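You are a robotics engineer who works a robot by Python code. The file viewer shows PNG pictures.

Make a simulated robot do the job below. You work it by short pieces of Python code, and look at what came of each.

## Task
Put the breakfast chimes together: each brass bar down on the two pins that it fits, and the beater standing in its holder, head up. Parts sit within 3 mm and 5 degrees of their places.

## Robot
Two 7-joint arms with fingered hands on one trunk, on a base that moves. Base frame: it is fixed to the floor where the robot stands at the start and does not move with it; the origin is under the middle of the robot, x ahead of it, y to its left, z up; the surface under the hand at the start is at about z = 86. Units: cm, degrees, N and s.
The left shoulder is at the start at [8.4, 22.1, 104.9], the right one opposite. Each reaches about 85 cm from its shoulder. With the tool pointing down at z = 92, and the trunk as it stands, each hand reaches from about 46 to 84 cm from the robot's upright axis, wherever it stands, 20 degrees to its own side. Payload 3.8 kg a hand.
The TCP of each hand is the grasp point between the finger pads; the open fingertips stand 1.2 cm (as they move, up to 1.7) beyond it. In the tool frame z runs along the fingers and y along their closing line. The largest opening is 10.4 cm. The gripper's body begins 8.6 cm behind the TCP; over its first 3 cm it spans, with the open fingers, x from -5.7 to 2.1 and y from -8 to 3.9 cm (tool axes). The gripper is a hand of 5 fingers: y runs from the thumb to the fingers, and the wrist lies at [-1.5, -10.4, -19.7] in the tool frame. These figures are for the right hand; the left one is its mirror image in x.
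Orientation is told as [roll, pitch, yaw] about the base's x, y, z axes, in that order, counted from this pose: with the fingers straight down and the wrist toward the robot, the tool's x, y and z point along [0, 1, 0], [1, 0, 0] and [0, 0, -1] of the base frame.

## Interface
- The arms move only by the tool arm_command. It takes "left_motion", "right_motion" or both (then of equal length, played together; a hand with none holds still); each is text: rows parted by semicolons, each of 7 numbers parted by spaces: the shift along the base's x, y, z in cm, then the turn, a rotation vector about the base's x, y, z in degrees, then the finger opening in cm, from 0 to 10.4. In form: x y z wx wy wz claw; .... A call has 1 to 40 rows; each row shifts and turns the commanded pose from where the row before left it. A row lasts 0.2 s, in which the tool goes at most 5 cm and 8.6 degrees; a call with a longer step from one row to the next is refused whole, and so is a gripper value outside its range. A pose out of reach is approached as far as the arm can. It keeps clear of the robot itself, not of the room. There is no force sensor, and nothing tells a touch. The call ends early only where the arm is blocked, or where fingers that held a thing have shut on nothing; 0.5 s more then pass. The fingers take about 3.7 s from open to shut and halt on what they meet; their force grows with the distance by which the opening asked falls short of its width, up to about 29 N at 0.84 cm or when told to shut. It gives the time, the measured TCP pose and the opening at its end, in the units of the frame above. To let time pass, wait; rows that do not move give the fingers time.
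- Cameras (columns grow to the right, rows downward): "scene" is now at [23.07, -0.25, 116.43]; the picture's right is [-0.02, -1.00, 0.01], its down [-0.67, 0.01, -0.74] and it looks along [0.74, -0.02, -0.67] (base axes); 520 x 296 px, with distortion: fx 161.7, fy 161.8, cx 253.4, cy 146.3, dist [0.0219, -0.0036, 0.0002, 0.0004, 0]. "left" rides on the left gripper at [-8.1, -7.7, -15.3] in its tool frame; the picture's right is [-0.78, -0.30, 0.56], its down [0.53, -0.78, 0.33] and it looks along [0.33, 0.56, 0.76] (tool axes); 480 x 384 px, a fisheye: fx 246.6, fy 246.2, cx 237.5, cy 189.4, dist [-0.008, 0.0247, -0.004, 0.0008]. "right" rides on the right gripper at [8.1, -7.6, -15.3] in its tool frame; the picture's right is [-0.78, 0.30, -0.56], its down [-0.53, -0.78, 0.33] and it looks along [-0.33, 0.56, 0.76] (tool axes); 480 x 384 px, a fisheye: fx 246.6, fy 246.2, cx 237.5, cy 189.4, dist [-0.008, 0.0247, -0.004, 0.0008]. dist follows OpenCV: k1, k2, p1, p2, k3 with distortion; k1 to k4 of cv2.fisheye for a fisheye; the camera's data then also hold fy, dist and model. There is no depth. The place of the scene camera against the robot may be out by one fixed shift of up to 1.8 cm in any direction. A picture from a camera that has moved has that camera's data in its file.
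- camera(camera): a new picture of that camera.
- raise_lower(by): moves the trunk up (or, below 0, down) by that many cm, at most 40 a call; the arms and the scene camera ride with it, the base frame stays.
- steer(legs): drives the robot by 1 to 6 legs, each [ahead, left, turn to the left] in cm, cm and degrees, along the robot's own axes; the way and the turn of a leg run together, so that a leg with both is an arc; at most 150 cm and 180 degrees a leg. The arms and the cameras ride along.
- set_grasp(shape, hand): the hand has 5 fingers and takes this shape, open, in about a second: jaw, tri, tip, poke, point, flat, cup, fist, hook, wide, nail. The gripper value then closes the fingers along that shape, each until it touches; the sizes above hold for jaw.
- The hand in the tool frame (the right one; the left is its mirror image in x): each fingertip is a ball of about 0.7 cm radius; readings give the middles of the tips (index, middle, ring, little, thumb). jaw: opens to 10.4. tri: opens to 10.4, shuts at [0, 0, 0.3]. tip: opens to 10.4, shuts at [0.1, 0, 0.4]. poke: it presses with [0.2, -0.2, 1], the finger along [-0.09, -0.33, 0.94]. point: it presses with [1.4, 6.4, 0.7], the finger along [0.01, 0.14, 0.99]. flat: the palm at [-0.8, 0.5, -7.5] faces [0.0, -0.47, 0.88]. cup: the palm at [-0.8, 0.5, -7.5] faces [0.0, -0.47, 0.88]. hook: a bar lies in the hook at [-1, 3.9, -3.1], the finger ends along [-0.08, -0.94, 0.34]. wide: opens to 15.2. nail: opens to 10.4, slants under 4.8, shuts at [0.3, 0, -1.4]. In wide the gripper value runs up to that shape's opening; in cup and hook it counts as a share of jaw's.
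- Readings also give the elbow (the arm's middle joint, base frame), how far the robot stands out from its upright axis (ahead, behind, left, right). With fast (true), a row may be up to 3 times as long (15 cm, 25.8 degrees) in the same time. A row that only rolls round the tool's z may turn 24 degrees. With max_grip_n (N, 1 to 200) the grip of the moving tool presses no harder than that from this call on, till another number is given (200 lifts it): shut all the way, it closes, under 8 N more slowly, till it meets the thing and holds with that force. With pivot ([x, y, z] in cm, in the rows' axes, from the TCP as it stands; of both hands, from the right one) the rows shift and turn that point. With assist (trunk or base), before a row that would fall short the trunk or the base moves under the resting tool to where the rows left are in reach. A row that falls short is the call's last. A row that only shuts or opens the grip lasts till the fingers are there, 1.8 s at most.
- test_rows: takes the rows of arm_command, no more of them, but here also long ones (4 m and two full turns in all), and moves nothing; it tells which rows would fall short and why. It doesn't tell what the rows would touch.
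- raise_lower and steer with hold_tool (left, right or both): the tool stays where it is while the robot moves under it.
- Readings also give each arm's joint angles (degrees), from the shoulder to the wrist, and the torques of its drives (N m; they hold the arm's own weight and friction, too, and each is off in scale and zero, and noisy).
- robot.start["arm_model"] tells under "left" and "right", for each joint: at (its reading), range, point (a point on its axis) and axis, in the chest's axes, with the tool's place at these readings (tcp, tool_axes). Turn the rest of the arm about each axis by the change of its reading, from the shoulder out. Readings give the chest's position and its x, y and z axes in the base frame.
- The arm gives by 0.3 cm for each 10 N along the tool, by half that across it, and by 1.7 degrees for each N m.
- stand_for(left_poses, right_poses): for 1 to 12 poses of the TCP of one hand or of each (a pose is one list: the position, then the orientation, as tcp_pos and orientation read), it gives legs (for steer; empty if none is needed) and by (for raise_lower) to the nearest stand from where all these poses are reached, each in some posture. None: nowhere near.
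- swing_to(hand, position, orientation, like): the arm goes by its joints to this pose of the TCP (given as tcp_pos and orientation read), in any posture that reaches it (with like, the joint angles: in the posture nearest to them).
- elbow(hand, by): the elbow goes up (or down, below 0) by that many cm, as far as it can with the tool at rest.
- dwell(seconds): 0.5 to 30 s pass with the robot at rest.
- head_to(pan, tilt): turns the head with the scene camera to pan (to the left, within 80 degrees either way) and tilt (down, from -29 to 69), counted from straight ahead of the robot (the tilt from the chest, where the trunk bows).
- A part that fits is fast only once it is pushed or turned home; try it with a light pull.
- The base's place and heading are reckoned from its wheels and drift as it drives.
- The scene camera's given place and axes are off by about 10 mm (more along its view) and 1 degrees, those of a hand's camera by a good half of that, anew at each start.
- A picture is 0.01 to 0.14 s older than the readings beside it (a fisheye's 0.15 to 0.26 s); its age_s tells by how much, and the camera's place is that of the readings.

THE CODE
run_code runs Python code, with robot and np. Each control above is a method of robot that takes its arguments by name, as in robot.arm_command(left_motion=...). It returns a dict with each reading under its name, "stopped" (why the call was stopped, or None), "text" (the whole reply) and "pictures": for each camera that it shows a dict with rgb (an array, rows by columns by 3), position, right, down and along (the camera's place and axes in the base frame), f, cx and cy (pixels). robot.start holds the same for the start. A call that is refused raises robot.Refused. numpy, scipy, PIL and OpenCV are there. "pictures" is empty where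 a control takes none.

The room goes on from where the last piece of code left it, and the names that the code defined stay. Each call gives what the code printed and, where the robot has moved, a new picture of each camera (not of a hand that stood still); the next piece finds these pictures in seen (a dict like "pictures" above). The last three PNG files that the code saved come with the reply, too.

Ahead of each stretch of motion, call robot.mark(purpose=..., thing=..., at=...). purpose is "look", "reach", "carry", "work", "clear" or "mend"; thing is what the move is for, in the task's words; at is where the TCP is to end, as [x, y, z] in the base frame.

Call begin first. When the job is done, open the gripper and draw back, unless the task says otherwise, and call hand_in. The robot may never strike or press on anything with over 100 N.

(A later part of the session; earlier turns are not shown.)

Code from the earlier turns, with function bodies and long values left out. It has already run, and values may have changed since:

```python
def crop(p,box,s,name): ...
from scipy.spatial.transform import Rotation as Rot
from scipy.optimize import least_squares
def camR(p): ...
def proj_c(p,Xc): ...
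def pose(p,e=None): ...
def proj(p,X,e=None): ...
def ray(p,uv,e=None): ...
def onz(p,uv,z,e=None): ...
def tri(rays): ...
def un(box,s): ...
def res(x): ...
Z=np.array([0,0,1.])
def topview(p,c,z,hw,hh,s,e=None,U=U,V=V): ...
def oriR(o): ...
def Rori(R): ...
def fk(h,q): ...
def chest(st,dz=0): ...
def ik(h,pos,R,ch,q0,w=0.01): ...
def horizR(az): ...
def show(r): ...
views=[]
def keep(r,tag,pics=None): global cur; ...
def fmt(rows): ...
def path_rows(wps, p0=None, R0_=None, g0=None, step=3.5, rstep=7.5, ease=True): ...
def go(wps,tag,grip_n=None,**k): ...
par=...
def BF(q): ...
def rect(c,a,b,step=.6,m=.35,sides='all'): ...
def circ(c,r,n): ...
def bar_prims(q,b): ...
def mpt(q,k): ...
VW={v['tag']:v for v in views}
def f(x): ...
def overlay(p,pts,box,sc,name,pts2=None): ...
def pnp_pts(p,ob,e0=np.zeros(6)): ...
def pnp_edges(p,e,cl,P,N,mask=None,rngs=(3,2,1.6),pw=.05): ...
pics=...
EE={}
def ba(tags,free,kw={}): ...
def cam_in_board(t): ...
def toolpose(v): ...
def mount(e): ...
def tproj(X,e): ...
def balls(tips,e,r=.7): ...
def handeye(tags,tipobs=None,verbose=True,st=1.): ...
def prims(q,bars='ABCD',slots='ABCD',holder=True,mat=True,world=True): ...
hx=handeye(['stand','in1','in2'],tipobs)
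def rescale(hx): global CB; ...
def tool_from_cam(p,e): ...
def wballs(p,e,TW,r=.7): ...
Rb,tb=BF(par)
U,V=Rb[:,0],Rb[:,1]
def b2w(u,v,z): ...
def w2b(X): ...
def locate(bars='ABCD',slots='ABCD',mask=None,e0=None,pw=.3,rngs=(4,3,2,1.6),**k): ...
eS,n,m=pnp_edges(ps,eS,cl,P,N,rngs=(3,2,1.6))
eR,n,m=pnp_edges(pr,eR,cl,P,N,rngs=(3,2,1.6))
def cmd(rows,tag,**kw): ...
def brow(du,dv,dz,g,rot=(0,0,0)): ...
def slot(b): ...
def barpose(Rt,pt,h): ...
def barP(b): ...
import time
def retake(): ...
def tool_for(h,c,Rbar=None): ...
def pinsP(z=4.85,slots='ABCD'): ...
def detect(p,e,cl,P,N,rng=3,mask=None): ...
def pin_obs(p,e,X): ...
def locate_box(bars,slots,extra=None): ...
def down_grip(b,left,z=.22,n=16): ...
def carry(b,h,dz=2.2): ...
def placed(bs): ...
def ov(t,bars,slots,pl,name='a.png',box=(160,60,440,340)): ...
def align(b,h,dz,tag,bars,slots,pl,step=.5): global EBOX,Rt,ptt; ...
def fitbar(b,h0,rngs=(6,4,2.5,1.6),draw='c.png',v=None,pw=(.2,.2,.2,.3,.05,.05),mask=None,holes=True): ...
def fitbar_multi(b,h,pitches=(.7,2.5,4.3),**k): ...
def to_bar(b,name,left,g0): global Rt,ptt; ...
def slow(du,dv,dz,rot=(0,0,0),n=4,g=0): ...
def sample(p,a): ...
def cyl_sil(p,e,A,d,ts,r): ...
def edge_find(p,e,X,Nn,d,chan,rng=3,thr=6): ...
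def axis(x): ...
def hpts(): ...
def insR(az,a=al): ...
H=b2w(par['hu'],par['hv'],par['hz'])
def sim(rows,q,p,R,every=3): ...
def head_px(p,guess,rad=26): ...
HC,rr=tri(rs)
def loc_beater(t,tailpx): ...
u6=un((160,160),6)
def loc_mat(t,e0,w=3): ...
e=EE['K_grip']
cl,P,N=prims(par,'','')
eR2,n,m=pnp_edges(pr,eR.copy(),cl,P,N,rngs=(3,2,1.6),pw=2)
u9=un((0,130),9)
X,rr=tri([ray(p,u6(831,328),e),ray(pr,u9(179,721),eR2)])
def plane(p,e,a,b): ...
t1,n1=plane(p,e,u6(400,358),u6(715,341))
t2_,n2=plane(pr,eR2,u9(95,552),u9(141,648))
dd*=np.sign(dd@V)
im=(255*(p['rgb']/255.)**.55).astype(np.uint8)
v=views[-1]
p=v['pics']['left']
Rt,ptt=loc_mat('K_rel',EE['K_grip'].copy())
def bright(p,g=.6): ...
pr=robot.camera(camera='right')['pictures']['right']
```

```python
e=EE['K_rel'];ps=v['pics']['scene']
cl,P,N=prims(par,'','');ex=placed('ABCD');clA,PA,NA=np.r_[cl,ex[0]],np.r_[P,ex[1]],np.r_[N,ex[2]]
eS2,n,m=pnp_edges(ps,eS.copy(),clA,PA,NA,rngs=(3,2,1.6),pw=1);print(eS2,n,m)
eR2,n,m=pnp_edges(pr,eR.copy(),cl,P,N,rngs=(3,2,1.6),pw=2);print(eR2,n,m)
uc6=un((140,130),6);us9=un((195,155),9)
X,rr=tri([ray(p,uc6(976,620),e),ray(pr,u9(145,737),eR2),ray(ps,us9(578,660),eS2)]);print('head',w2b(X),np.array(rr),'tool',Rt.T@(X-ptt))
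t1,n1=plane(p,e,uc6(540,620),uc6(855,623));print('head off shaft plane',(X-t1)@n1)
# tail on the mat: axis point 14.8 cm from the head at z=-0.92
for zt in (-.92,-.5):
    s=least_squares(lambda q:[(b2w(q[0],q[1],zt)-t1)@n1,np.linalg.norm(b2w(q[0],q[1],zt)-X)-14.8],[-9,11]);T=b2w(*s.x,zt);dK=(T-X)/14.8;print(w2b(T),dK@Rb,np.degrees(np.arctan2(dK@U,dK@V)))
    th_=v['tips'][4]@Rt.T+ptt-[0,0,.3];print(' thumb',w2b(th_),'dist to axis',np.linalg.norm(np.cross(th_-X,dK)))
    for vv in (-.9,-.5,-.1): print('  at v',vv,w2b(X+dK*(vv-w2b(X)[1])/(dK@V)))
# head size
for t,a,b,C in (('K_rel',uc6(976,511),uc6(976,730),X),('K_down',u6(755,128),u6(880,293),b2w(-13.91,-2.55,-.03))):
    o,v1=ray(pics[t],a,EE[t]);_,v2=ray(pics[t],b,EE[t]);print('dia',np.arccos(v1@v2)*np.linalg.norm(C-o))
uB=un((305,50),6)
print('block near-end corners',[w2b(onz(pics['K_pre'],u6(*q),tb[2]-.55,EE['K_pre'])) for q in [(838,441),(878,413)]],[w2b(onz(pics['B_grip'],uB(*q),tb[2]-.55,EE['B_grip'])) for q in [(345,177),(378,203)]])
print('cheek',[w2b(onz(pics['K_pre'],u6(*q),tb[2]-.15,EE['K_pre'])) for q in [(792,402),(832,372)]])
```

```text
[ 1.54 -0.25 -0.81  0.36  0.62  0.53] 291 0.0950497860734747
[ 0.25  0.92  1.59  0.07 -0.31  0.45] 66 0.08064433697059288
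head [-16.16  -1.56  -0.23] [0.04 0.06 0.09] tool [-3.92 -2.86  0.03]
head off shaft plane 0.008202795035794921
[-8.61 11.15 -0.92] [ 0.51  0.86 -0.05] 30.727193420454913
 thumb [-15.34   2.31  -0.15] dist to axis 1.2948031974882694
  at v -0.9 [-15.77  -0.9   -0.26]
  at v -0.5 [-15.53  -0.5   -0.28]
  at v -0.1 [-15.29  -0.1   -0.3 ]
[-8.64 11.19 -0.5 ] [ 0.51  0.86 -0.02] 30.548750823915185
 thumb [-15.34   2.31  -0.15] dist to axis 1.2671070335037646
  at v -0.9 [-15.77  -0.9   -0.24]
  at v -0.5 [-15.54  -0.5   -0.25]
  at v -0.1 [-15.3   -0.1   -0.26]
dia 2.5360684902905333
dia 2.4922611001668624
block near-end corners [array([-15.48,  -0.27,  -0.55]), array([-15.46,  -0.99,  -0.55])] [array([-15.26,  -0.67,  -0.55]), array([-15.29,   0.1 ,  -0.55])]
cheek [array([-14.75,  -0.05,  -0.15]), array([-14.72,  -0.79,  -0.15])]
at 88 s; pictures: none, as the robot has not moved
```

```python
HK=X.copy()
def gripR(yaw,a):
    s=np.sin(np.radians(yaw))*U+np.cos(np.radians(yaw))*V;a=np.radians(a)
    x=np.cos(a)*s+np.sin(a)*Z;z=np.sin(a)*s-np.cos(a)*Z
    return np.stack([x,np.cross(z,x),z],1),s
RH,sK=gripR(32,11);nK=RH[:,1]
for a in (9,14,18): print(a,tproj([[15.1*np.cos(np.radians(a)),-.2,.7+15.1*np.sin(np.radians(a))]],hx))
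def at_head(along,g,gap,z):
    # thumb centre 'gap' from the shaft's axis, at 'along' from the head
    q=HK+sK*along+nK*(g/2+.72-gap);q[2]=tb[2]+z;return q
p1=at_head(3.7,5.5,2.0,.62);p2=at_head(2.2,5.5,2.4,.62);p3=at_head(0,5.5,2.45,.62)
print(w2b(p1),w2b(p2),w2b(p3))
rows=[];pp_=ptt.copy();Rp=Rt.copy();rv=Rot.from_matrix(RH@Rt.T).as_rotvec();n=9
th0=ptt+Rt@[0,-2.03,0];th1=p1+RH@[0,-3.47,0]
for i in range(1,n+1):
    a=i/n;R=Rot.from_rotvec(rv*a).as_matrix()@Rt;g=2.62+(5.5-2.62)*a
    q=th0+(th1-th0)*a+R@[0,g/2+.72,0];q[2]=ptt[2]+(p1[2]-ptt[2])*min(1,3*a)
    rows.append(list(q-pp_)+list(np.degrees(Rot.from_matrix(R@Rp.T).as_rotvec()))+[min(5.5,g+.32)]);pp_=q;Rp=R
print(np.array(rows))
t=robot.test_rows(left_motion=fmt(rows+[list(p3-p1)+[0,0,0,5.5],list(-nK*1.5)+[0,0,0,3],[0,0,5,0,0,0,3]]))['text'];print(t)
def look_beater(tag):
    global Rt,ptt,p,e,pr,ps,v
    time.sleep(.4);retake();v=views[-1];p=v['pics']['left'];pics[tag]=p;VW[tag]=v;ps=v['pics']['scene']
    Rt,ptt=loc_mat(tag,np.array([-.45,.7,-.7,.45,.28,.15]),w=2);e=EE[tag]
    crop(bright(p),(140,130,340,310),6,'c.png')
    pr=robot.camera(camera='right')['pictures']['right'];crop(bright(pr),(0,130,90,240),9,'b.png');crop(ps,(195,155,315,240),9,'a.png')
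if t.startswith('every'):
    robot.mark(purpose='mend',thing='beater',at=[float(a) for a in p3])
    r=cmd(rows,'K_turn');look_beater('K_turn')
```

```text
9 [[159.41 291.2 ]]
14 [[168.91 291.14]]
18 [[176.52 290.82]]
[-12.95   0.8    0.62] [-14.09  -0.26   0.62] [-15.29  -2.1    0.62]
[[ 0.05 -0.13  0.07  0.19 -0.15 -3.57  3.26]
 [ 0.03 -0.14  0.07  0.19 -0.15 -3.57  3.58]
 [ 0.01 -0.16  0.07  0.19 -0.15 -3.57  3.9 ]
 [-0.01 -0.17  0.    0.19 -0.15 -3.57  4.22]
 [-0.03 -0.18  0.    0.19 -0.15 -3.57  4.54]
 [-0.05 -0.18  0.    0.19 -0.15 -3.57  4.86]
 [-0.07 -0.19  0.    0.19 -0.15 -3.57  5.18]
 [-0.09 -0.19  0.    0.19 -0.15 -3.57  5.5 ]
 [-0.12 -0.2   0.    0.19 -0.15 -3.57  5.5 ]]
every row is in reach
left fingertips at the last pose, as now bent (base frame): [[50.0, -28.4, 93.1], [51.2, -27.3, 93.4], [50.1, -24.8, 99.7], [50.8, -24.2, 100.5], [48.3, -24.5, 93.4]]
stopped None
time_s 90.2
left_tcp_pos [53.53, -25.78, 88.84]
left_orientation [11.1, 0.1, -55.1]
left_grip_width 5.34
left_fingertips [[-0.9, 3.37, 0.4], [0.83, 3.54, 0.42], [2.55, -0.73, -5.61], [3.61, -0.81, -6.26], [-0.01, -3.52, 0.31]]
left_joint angles [74.0, 29.9, -85.2, 112.7, 35.1, -75.0, 49.5]
left_joint torques [13.23, -0.59, 7.59, 1.38, -0.48, 0.43, 0.02]
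left_elbow [50.61, 14.24, 108.43]
right_tcp_pos [44.14, -52.18, 121.48]
robot x, y, heading [11.26, -6.84, -22.0]
chest position [11.23, -6.82, 118.81]
K_turn [-0.4   0.6  -0.77  0.48  0.29  0.24] [-12.92   0.83   0.55] [ 10.92   0.14 -55.36] vis-read [-0.14 -0.19 -0.26]
at 90 s; pictures: scene, left, c.png, b.png, a.png
```

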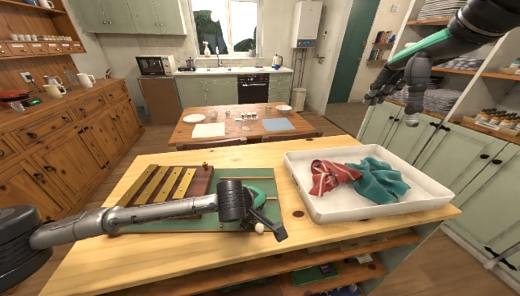

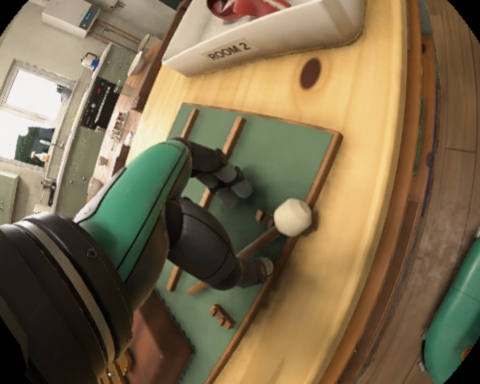

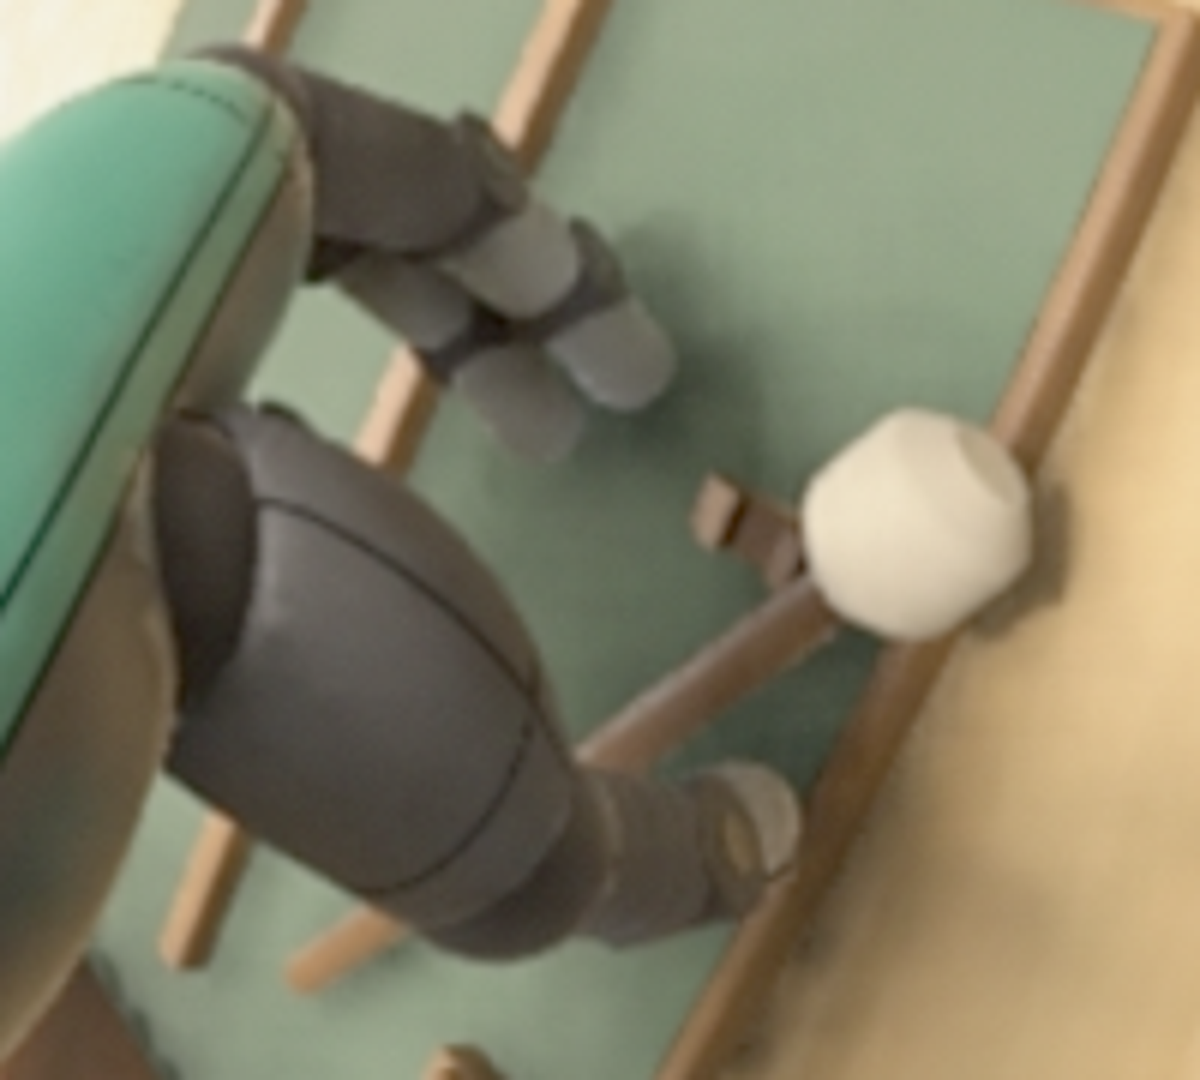

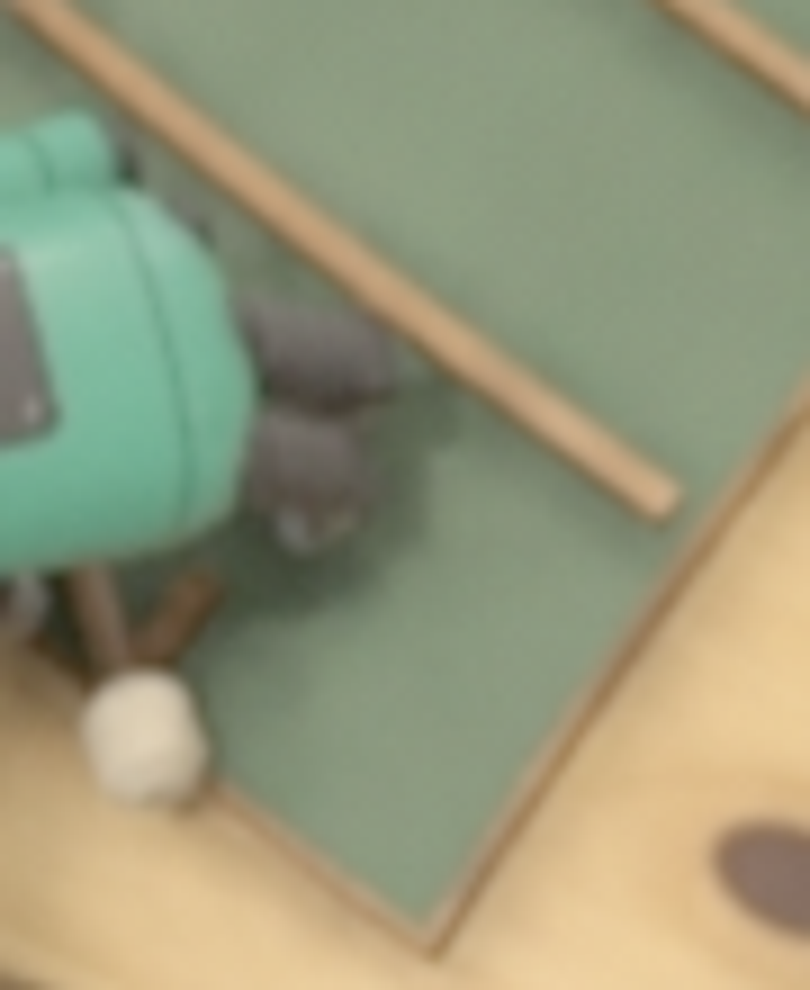

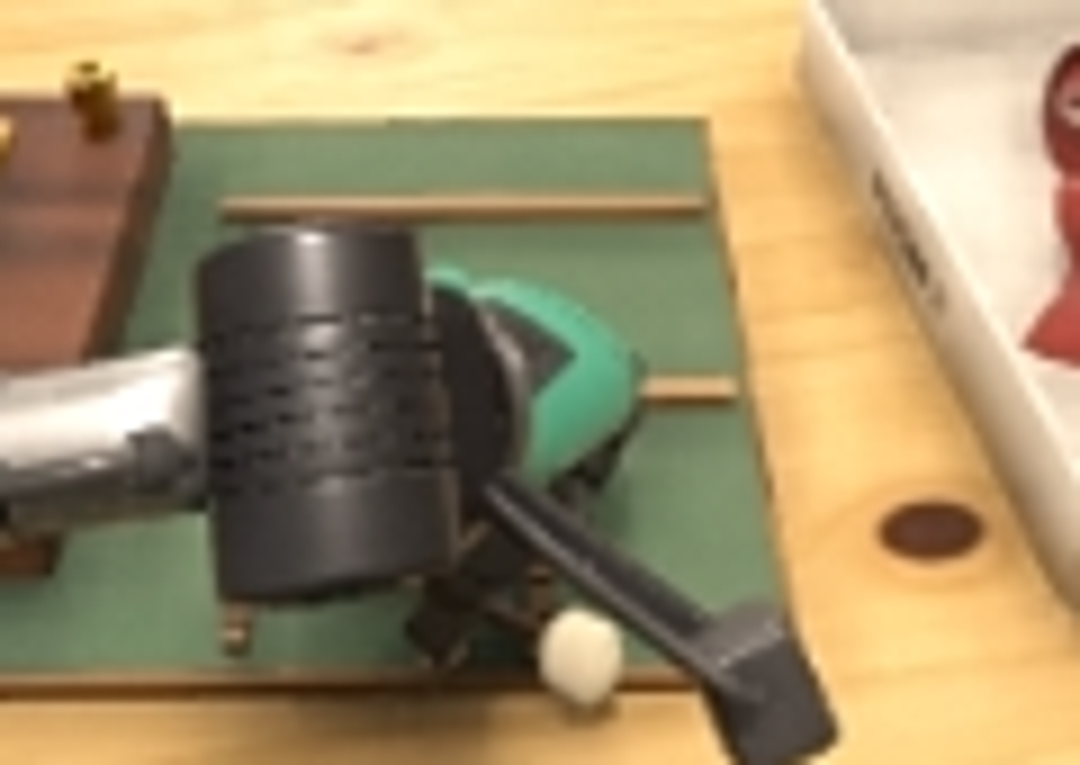

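```python
eS2,n,m=pnp_edges(ps,eS2.copy(),clA,PA,NA,rngs=(3,2,1.6),pw=1);eR2,n,m=pnp_edges(pr,eR2.copy(),cl,P,N,rngs=(3,2,1.6),pw=2)
HK,rr=tri([ray(p,uc6(917,524),e),ray(pics['K_rel'],uc6(976,620),EE['K_rel']),ray(pr,u9(145,737),eR2),ray(ps,us9(581,657),eS2)]);print('head',w2b(HK),np.array(rr))
T=onz(p,uc6(306,974),tb[2]-.92,e);print('tail',w2b(T),np.linalg.norm(T-HK),np.degrees(np.arctan2((T-HK)@U,(T-HK)@V)))
zG=.48
pa=at_head(1.8,5.5,2.6,.6);pb_=at_head(-.2,5.5,2.8,.55);pc=at_head(-.2,3.9,2.67,zG)
print(w2b(pa),w2b(pb_),w2b(pc))
rows=path_rows([(pa,RH,5.5),(pb_,RH,5.5)],p0=ptt,R0_=Rt,step=1.0)+[list((pc-pb_)/3)+[0,0,0,g] for g in (4.9,4.4,3.9)]
r=cmd(rows,'K_head');look_beater('K_head')
print('head in tool',Rt.T@(HK-ptt));print(w2b(v['tips'][[0,1,4]]@Rt.T+ptt))
```

```text
head [-16.17  -1.62  -0.07] [0.04 0.   0.07 0.11]
tail [-8.68 10.94 -0.92] 14.655482628592504 30.83645956572036
[-14.48  -0.55   0.6 ] [-15.71  -2.14   0.55] [-16.28  -1.79   0.48]
stopped None
time_s 92.5
left_tcp_pos [49.25, -26.69, 88.54]
left_orientation [11.2, 0.2, -55.4]
left_grip_width 3.31
left_fingertips [[-0.81, 2.11, 0.36], [0.91, 2.05, 0.16], [2.56, -0.74, -6.03], [3.54, -0.78, -6.6], [-0.13, -1.48, 0.12]]
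left_joint angles [73.7, 26.2, -87.2, 115.9, 32.6, -79.5, 54.5]
left_joint torques [13.21, -1.64, 6.96, 1.24, -0.52, 0.26, 0.04]
left_elbow [50.93, 11.99, 108.29]
right_tcp_pos [44.12, -52.19, 121.48]
robot x, y, heading [11.26, -6.84, -22.0]
chest position [11.21, -6.83, 118.82]
K_head [-0.36  0.6  -0.73  0.42  0.3   0.15] [-16.42  -1.72   0.49] [ 10.96   0.21 -55.84] vis-read [-0.08 -0.22 -0.02]
head in tool [0.1  0.15 0.58]
[[-15.02  -3.46  -0.03]
 [-14.19  -2.04   0.49]
 [-17.72  -1.02   0.35]]
at 93 s; pictures: scene, left, c.png, b.png, a.png
```

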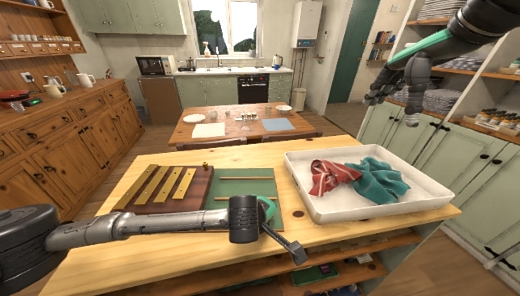

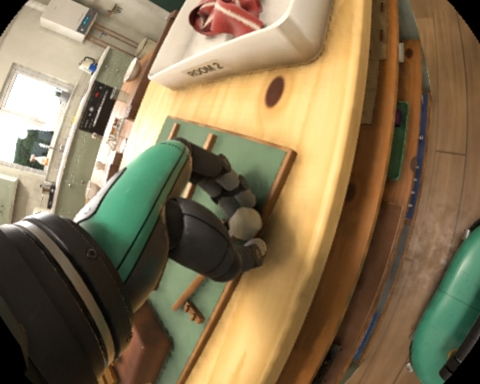

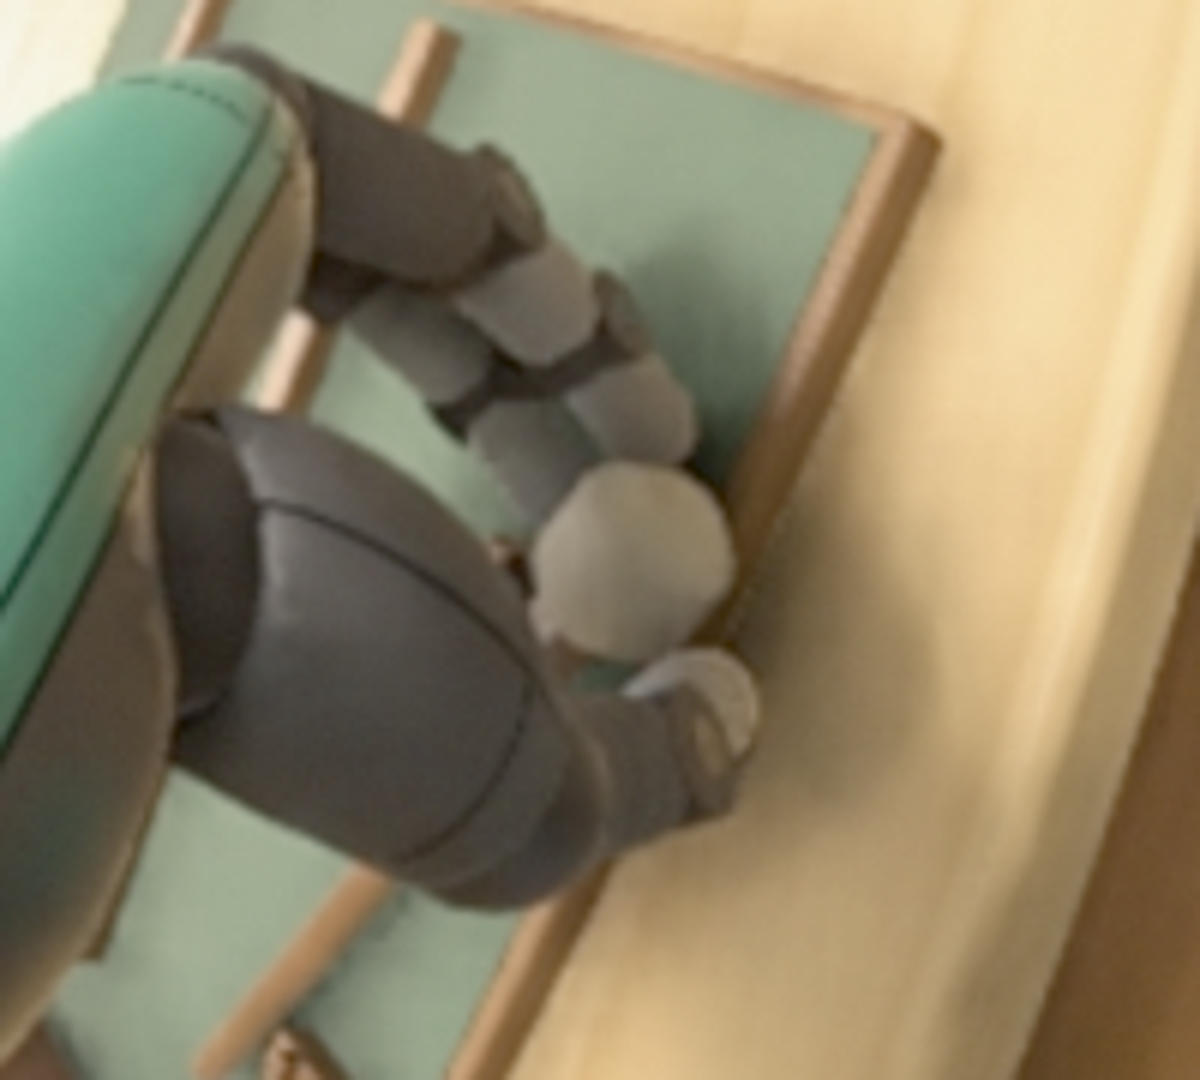

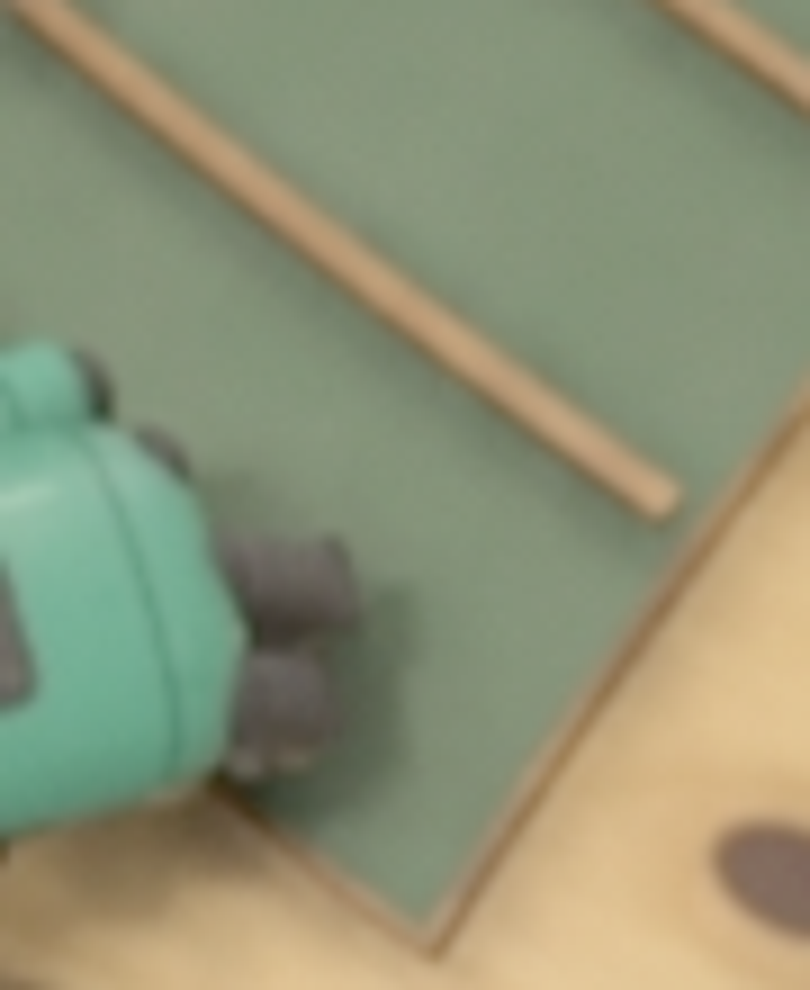

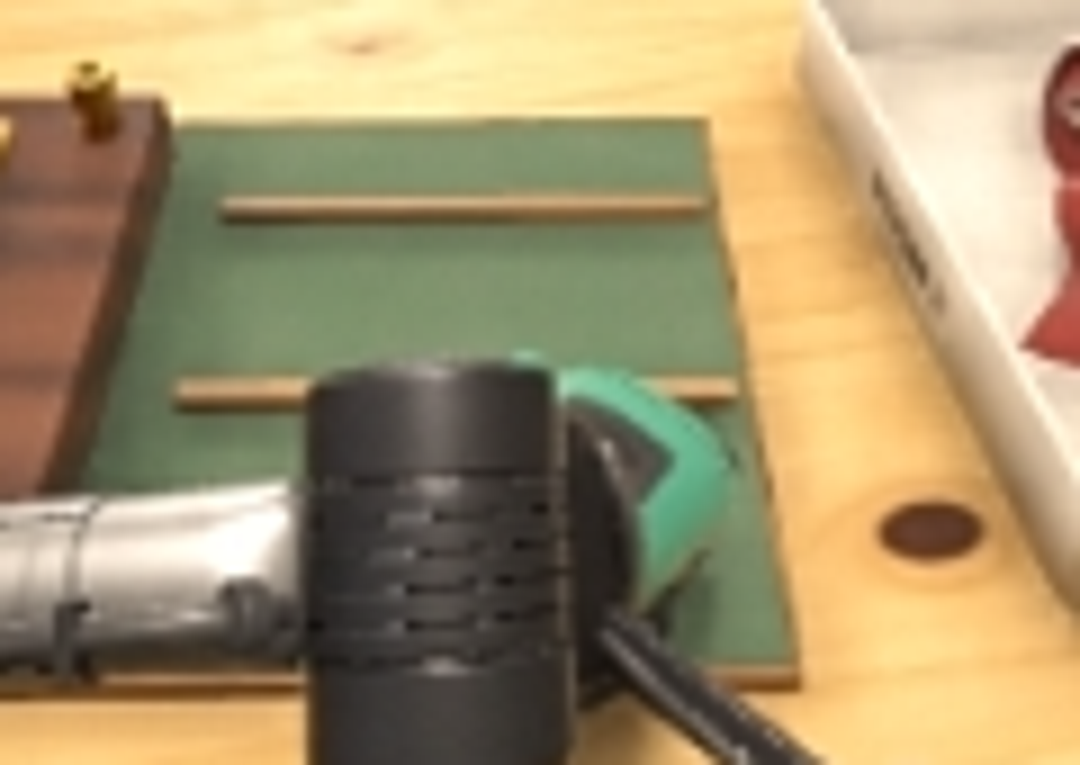

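```python
r=robot.dwell(seconds=.5);show(r);keep(r,'K_head2');look_beater('K_head2')
print(tproj(v['tips'][[0,1,4]],hx),tproj([Rt.T@(HK-ptt)],hx))
overlay(dict(rgb=bright(p)),balls(v['tips'][[0,1,4]],hx),(205,180,285,270),12,'a.png',balls([Rt.T@(HK-ptt)],hx,1.3))
```

```text
stopped None
time_s 93.3
left_tcp_pos [49.27, -26.68, 88.59]
left_orientation [11.2, 0.2, -55.4]
left_grip_width 3.97
left_fingertips [[-0.88, 2.6, 0.37], [0.85, 2.69, 0.36], [2.46, -0.75, -5.55], [3.62, -0.85, -6.26], [0.02, -2.82, 0.31]]
left_joint angles [73.7, 26.2, -87.2, 115.9, 32.6, -79.5, 54.5]
left_joint torques [12.56, -1.66, 6.62, 1.68, -0.44, 0.32, 0.06]
left_elbow [50.93, 11.99, 108.29]
right_tcp_pos [44.12, -52.18, 121.48]
robot x, y, heading [11.26, -6.84, -22.0]
chest position [11.2, -6.81, 118.82]
K_head2 [-0.4   0.6  -0.73  0.43  0.29  0.13] [-16.38  -1.71   0.5 ] [ 10.96   0.18 -55.82] vis-read [-0.06 -0.24 -0.06]
[[245.78 195.82]
 [229.68 205.44]
 [258.36 258.65]] [[247.46 226.87]]
at 93 s; pictures: scene, left, c.png, b.png, a.png
```

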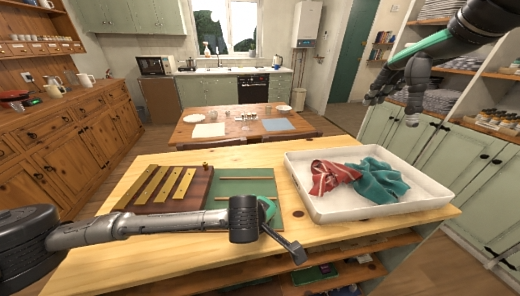

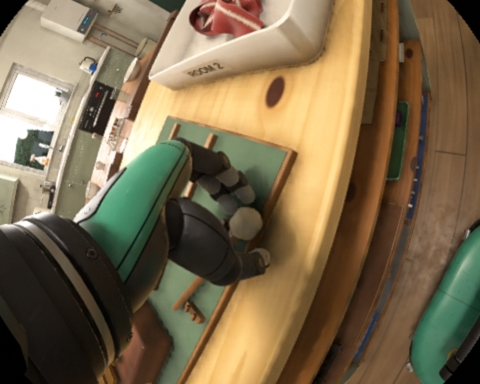

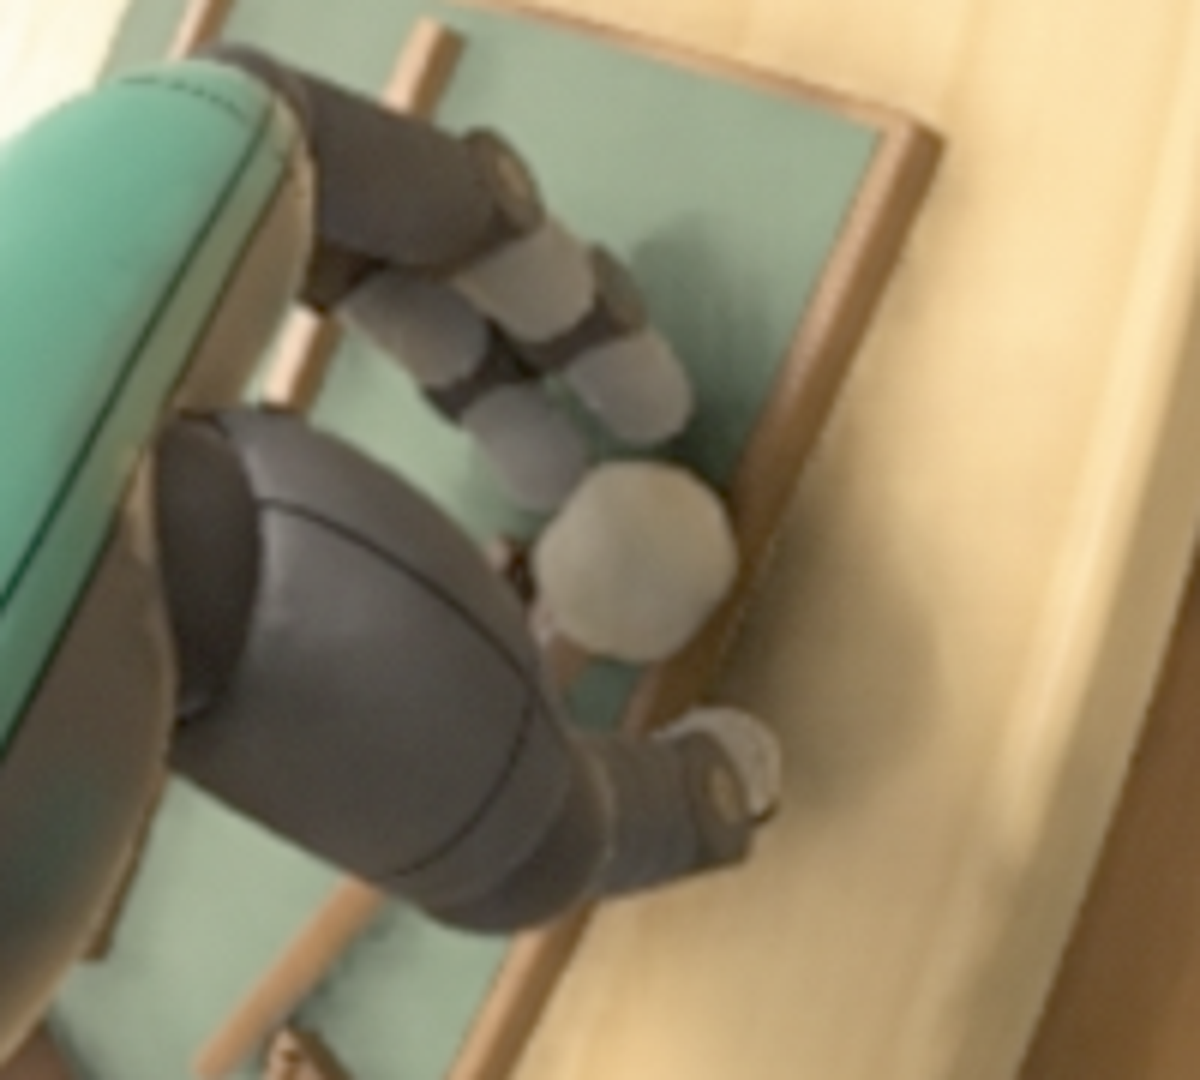

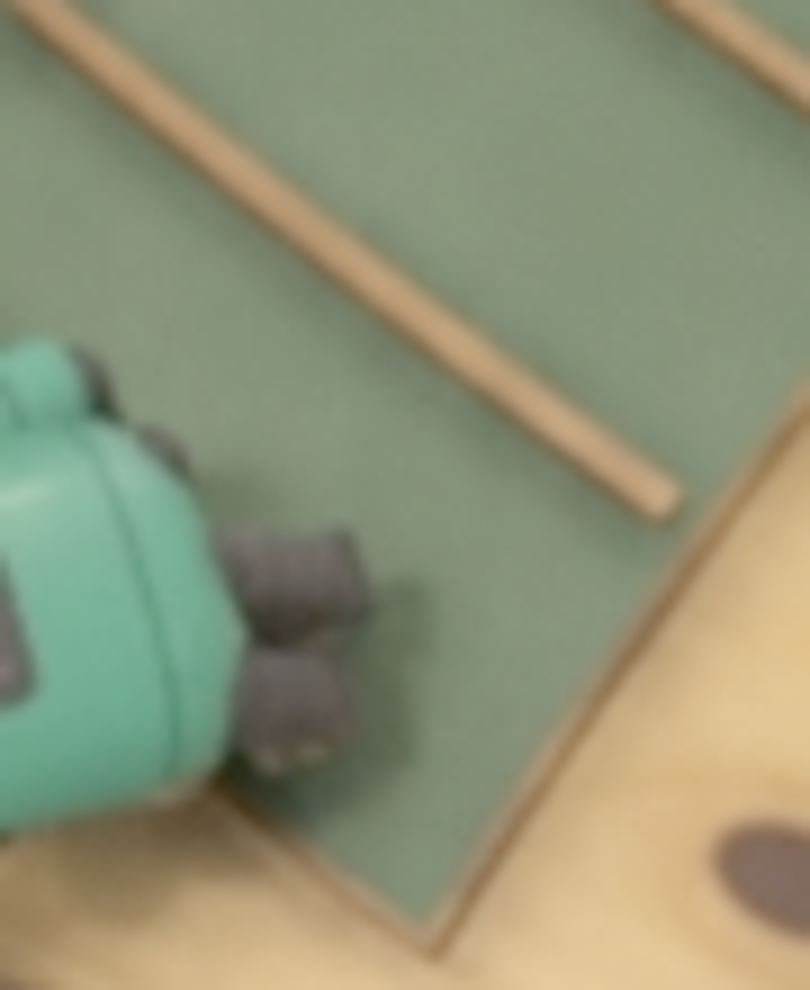

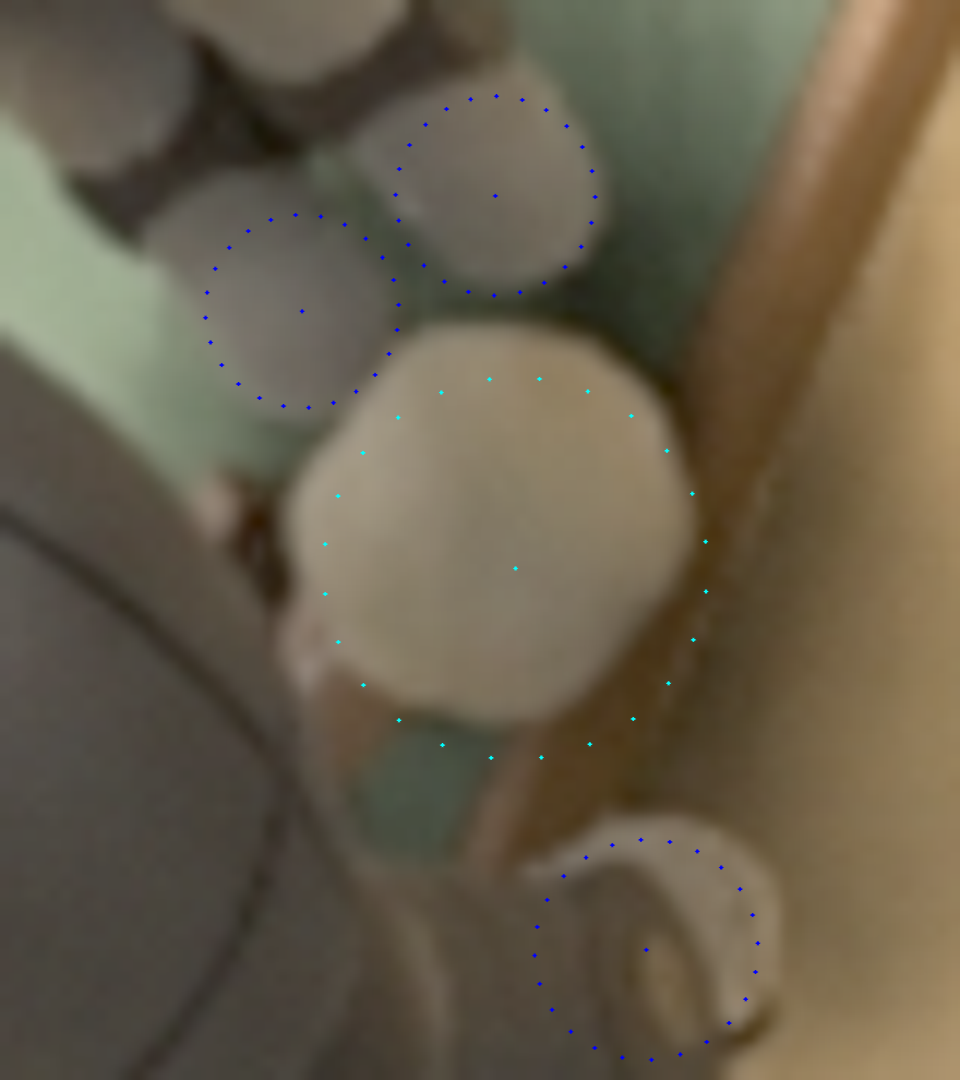

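```python
u12=un((205,180),12)
HK=onz(p,u12(488,520),tb[2]-.03,e);T=onz(p,uc6(212,1062),tb[2]-.92,e);yk=np.degrees(np.arctan2((T-HK)@U,(T-HK)@V))
print(w2b(HK),w2b(T),np.linalg.norm(T-HK),yk,Rt.T@(HK-ptt))
RH,sK=gripR(yk+2,11);nK=RH[:,1]
pg=HK-RH@np.array([.03,.1,.63]);print(w2b(pg))
rows=path_rows([(pg,RH,3.9)],p0=ptt,R0_=Rt,step=.3,rstep=4)
r=cmd(rows+[brow(0,0,0,0),brow(0,0,0,0)],'K_g2',max_grip_n=7);look_beater('K_g2')
overlay(dict(rgb=bright(p)),balls(v['tips'][[0,1,4]],hx),(205,180,285,270),12,'a.png',balls([Rt.T@(HK-ptt)],hx,1.35))
```

```text
[-15.8   -1.8   -0.03] [-10.62  11.84  -0.92] 14.613725559226623 20.80076347712267 [0.13 0.53 0.56]
[-15.95  -1.9    0.58]
stopped None
time_s 96.3
left_tcp_pos [49.6, -27.04, 88.76]
left_orientation [11.3, -0.2, -46.0]
left_grip_width 1.9
left_fingertips [[-0.85, 1.75, 0.35], [0.85, 1.64, 0.36], [2.43, -0.71, -6.12], [3.62, -0.72, -6.61], [-0.03, -1.77, 0.26]]
left_joint angles [72.7, 22.3, -86.5, 113.7, 30.0, -87.0, 62.2]
left_joint torques [13.54, -1.72, 7.43, 1.82, -0.81, 0.33, 0.05]
left_elbow [50.56, 10.1, 107.57]
right_tcp_pos [44.12, -52.17, 121.48]
robot x, y, heading [11.26, -6.84, -22.0]
chest position [11.21, -6.81, 118.82]
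K_g2 [-0.39  0.71 -0.71  0.41  0.28  0.16] [-16.06  -1.96   0.61] [ 11.16  -0.12 -46.38] vis-read [-0.2  -0.24 -0.12]
at 96 s; pictures: scene, left, c.png, b.png, a.png
```

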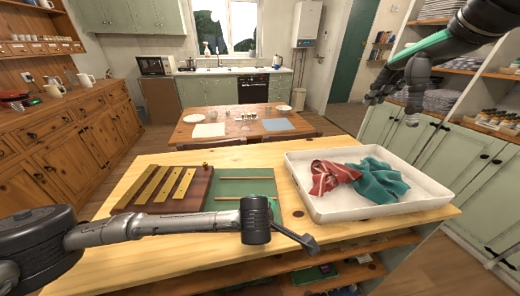

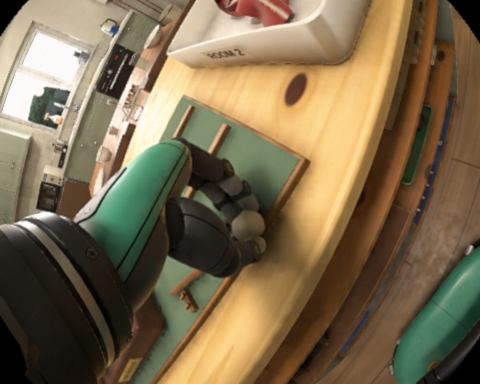

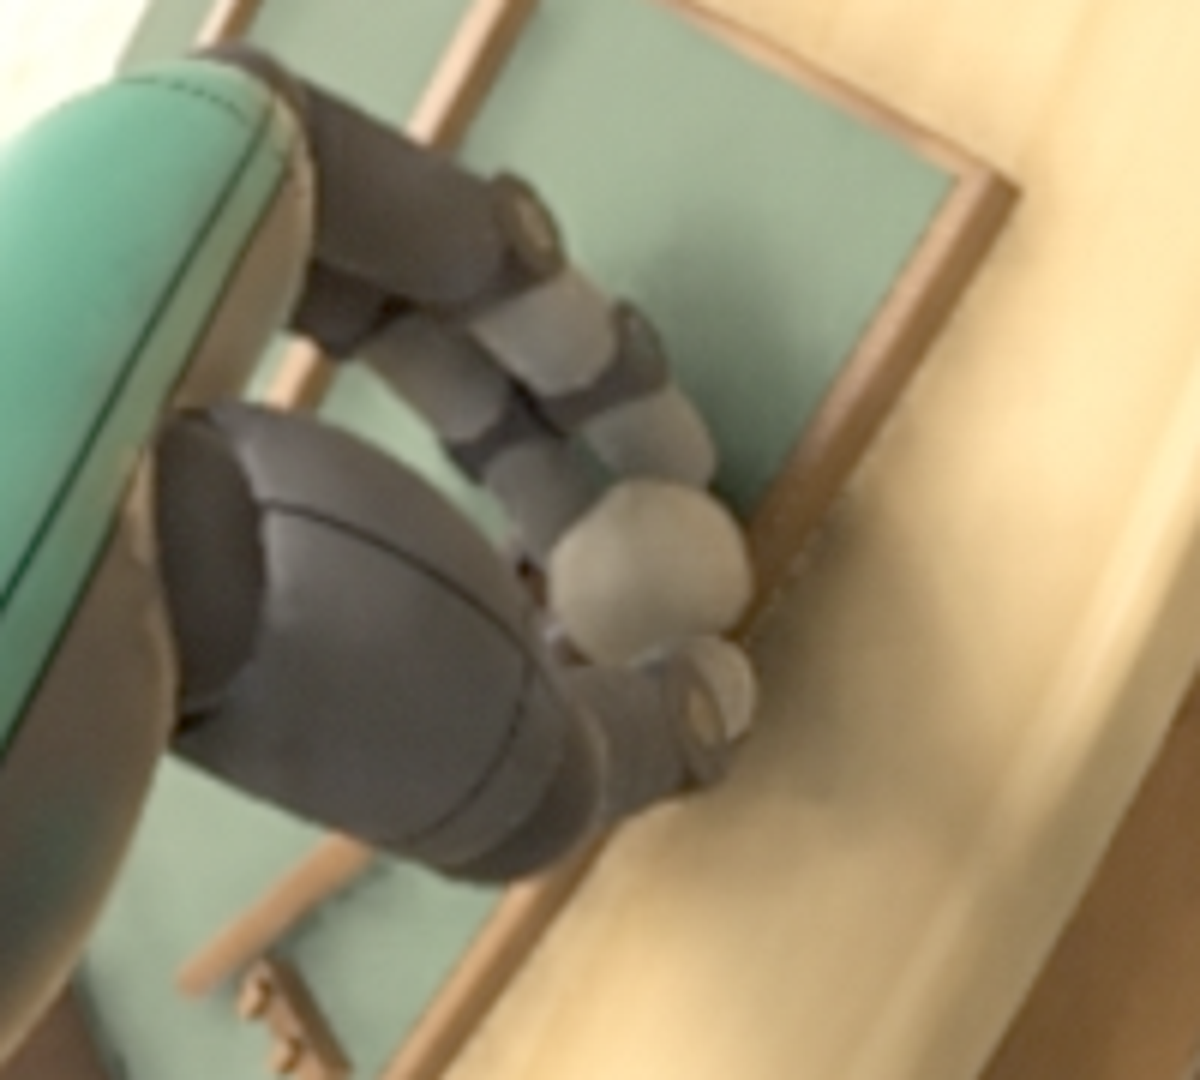

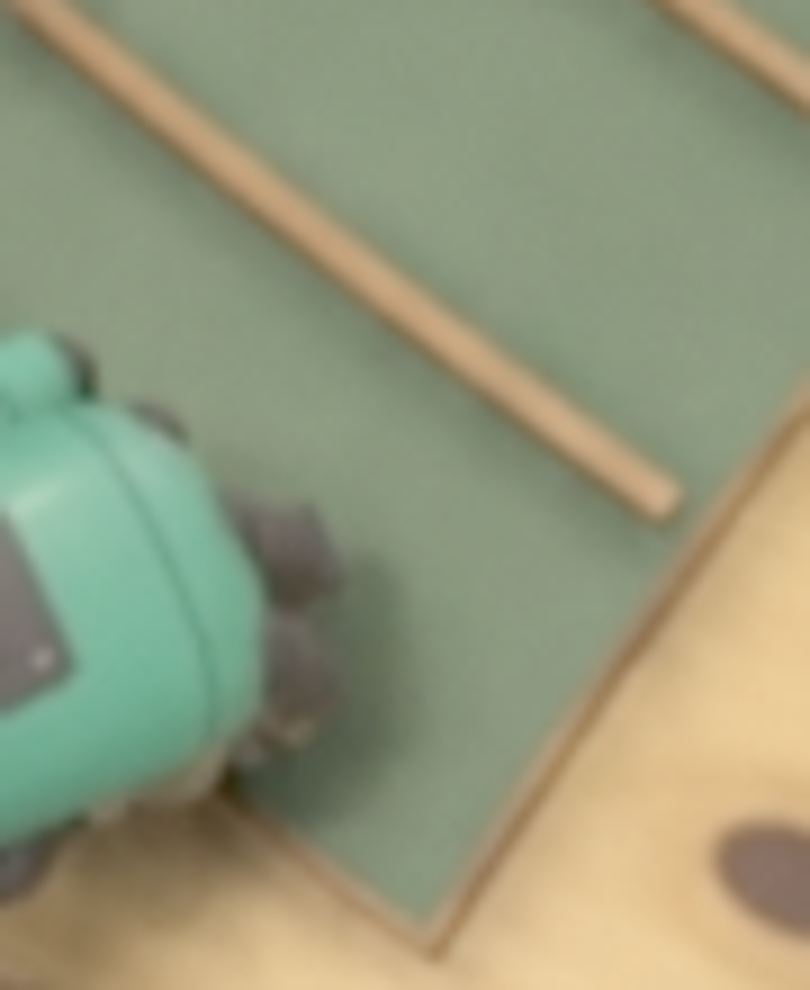

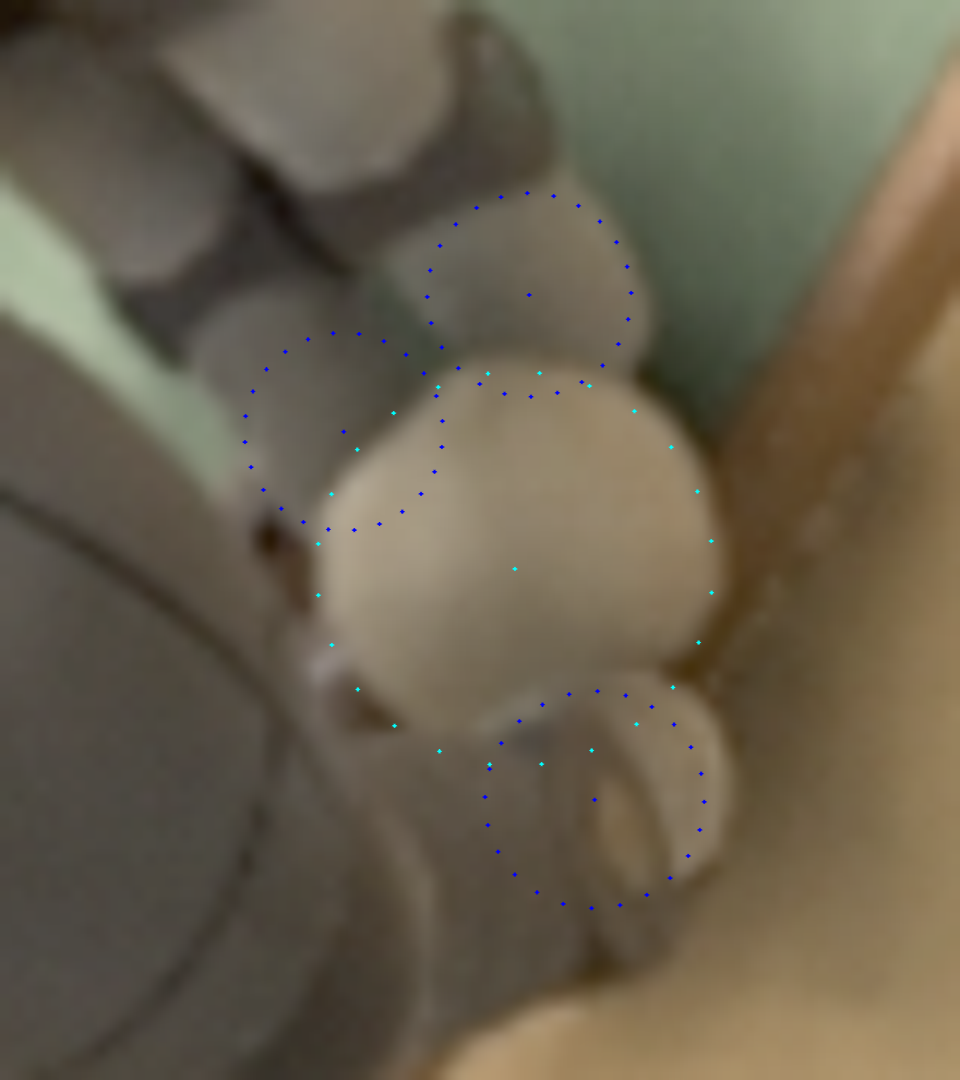

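```python
robot.mark(purpose='carry',thing='beater',at=[float(a) for a in H+[0,0,12]])
r=cmd([brow(0,0,.3,0),brow(0,0,.6,0),brow(.3,0,.8,0),brow(.8,0,.8,0),brow(.6,0,.5,0)],'K_up');look_beater('K_up')
crop(ps,(175,145,295,240),9,'a.png')
```

```text
stopped None
time_s 97.6
left_tcp_pos [51.2, -27.7, 91.67]
left_orientation [11.3, -0.2, -46.0]
left_grip_width 1.75
left_fingertips [[-0.93, 1.55, 0.35], [0.84, 1.46, 0.23], [2.5, -0.53, -6.55], [3.67, -0.49, -7.02], [-0.06, -1.67, 0.28]]
left_joint angles [75.0, 22.0, -83.0, 112.2, 33.9, -87.8, 58.9]
left_joint torques [13.78, -1.44, 7.16, 1.32, -0.55, 0.36, 0.05]
left_elbow [50.93, 9.93, 108.98]
right_tcp_pos [44.14, -52.2, 121.47]
robot x, y, heading [11.27, -6.84, -22.0]
chest position [11.23, -6.84, 118.82]
K_up [-0.11  0.77 -0.78  0.42  0.35  0.19] [-14.65  -1.95   3.26] [ 11.11  -0.03 -46.39] vis-read [-0.51 -0.13 -0.38]
at 98 s; pictures: scene, left, c.png, b.png, a.png
```

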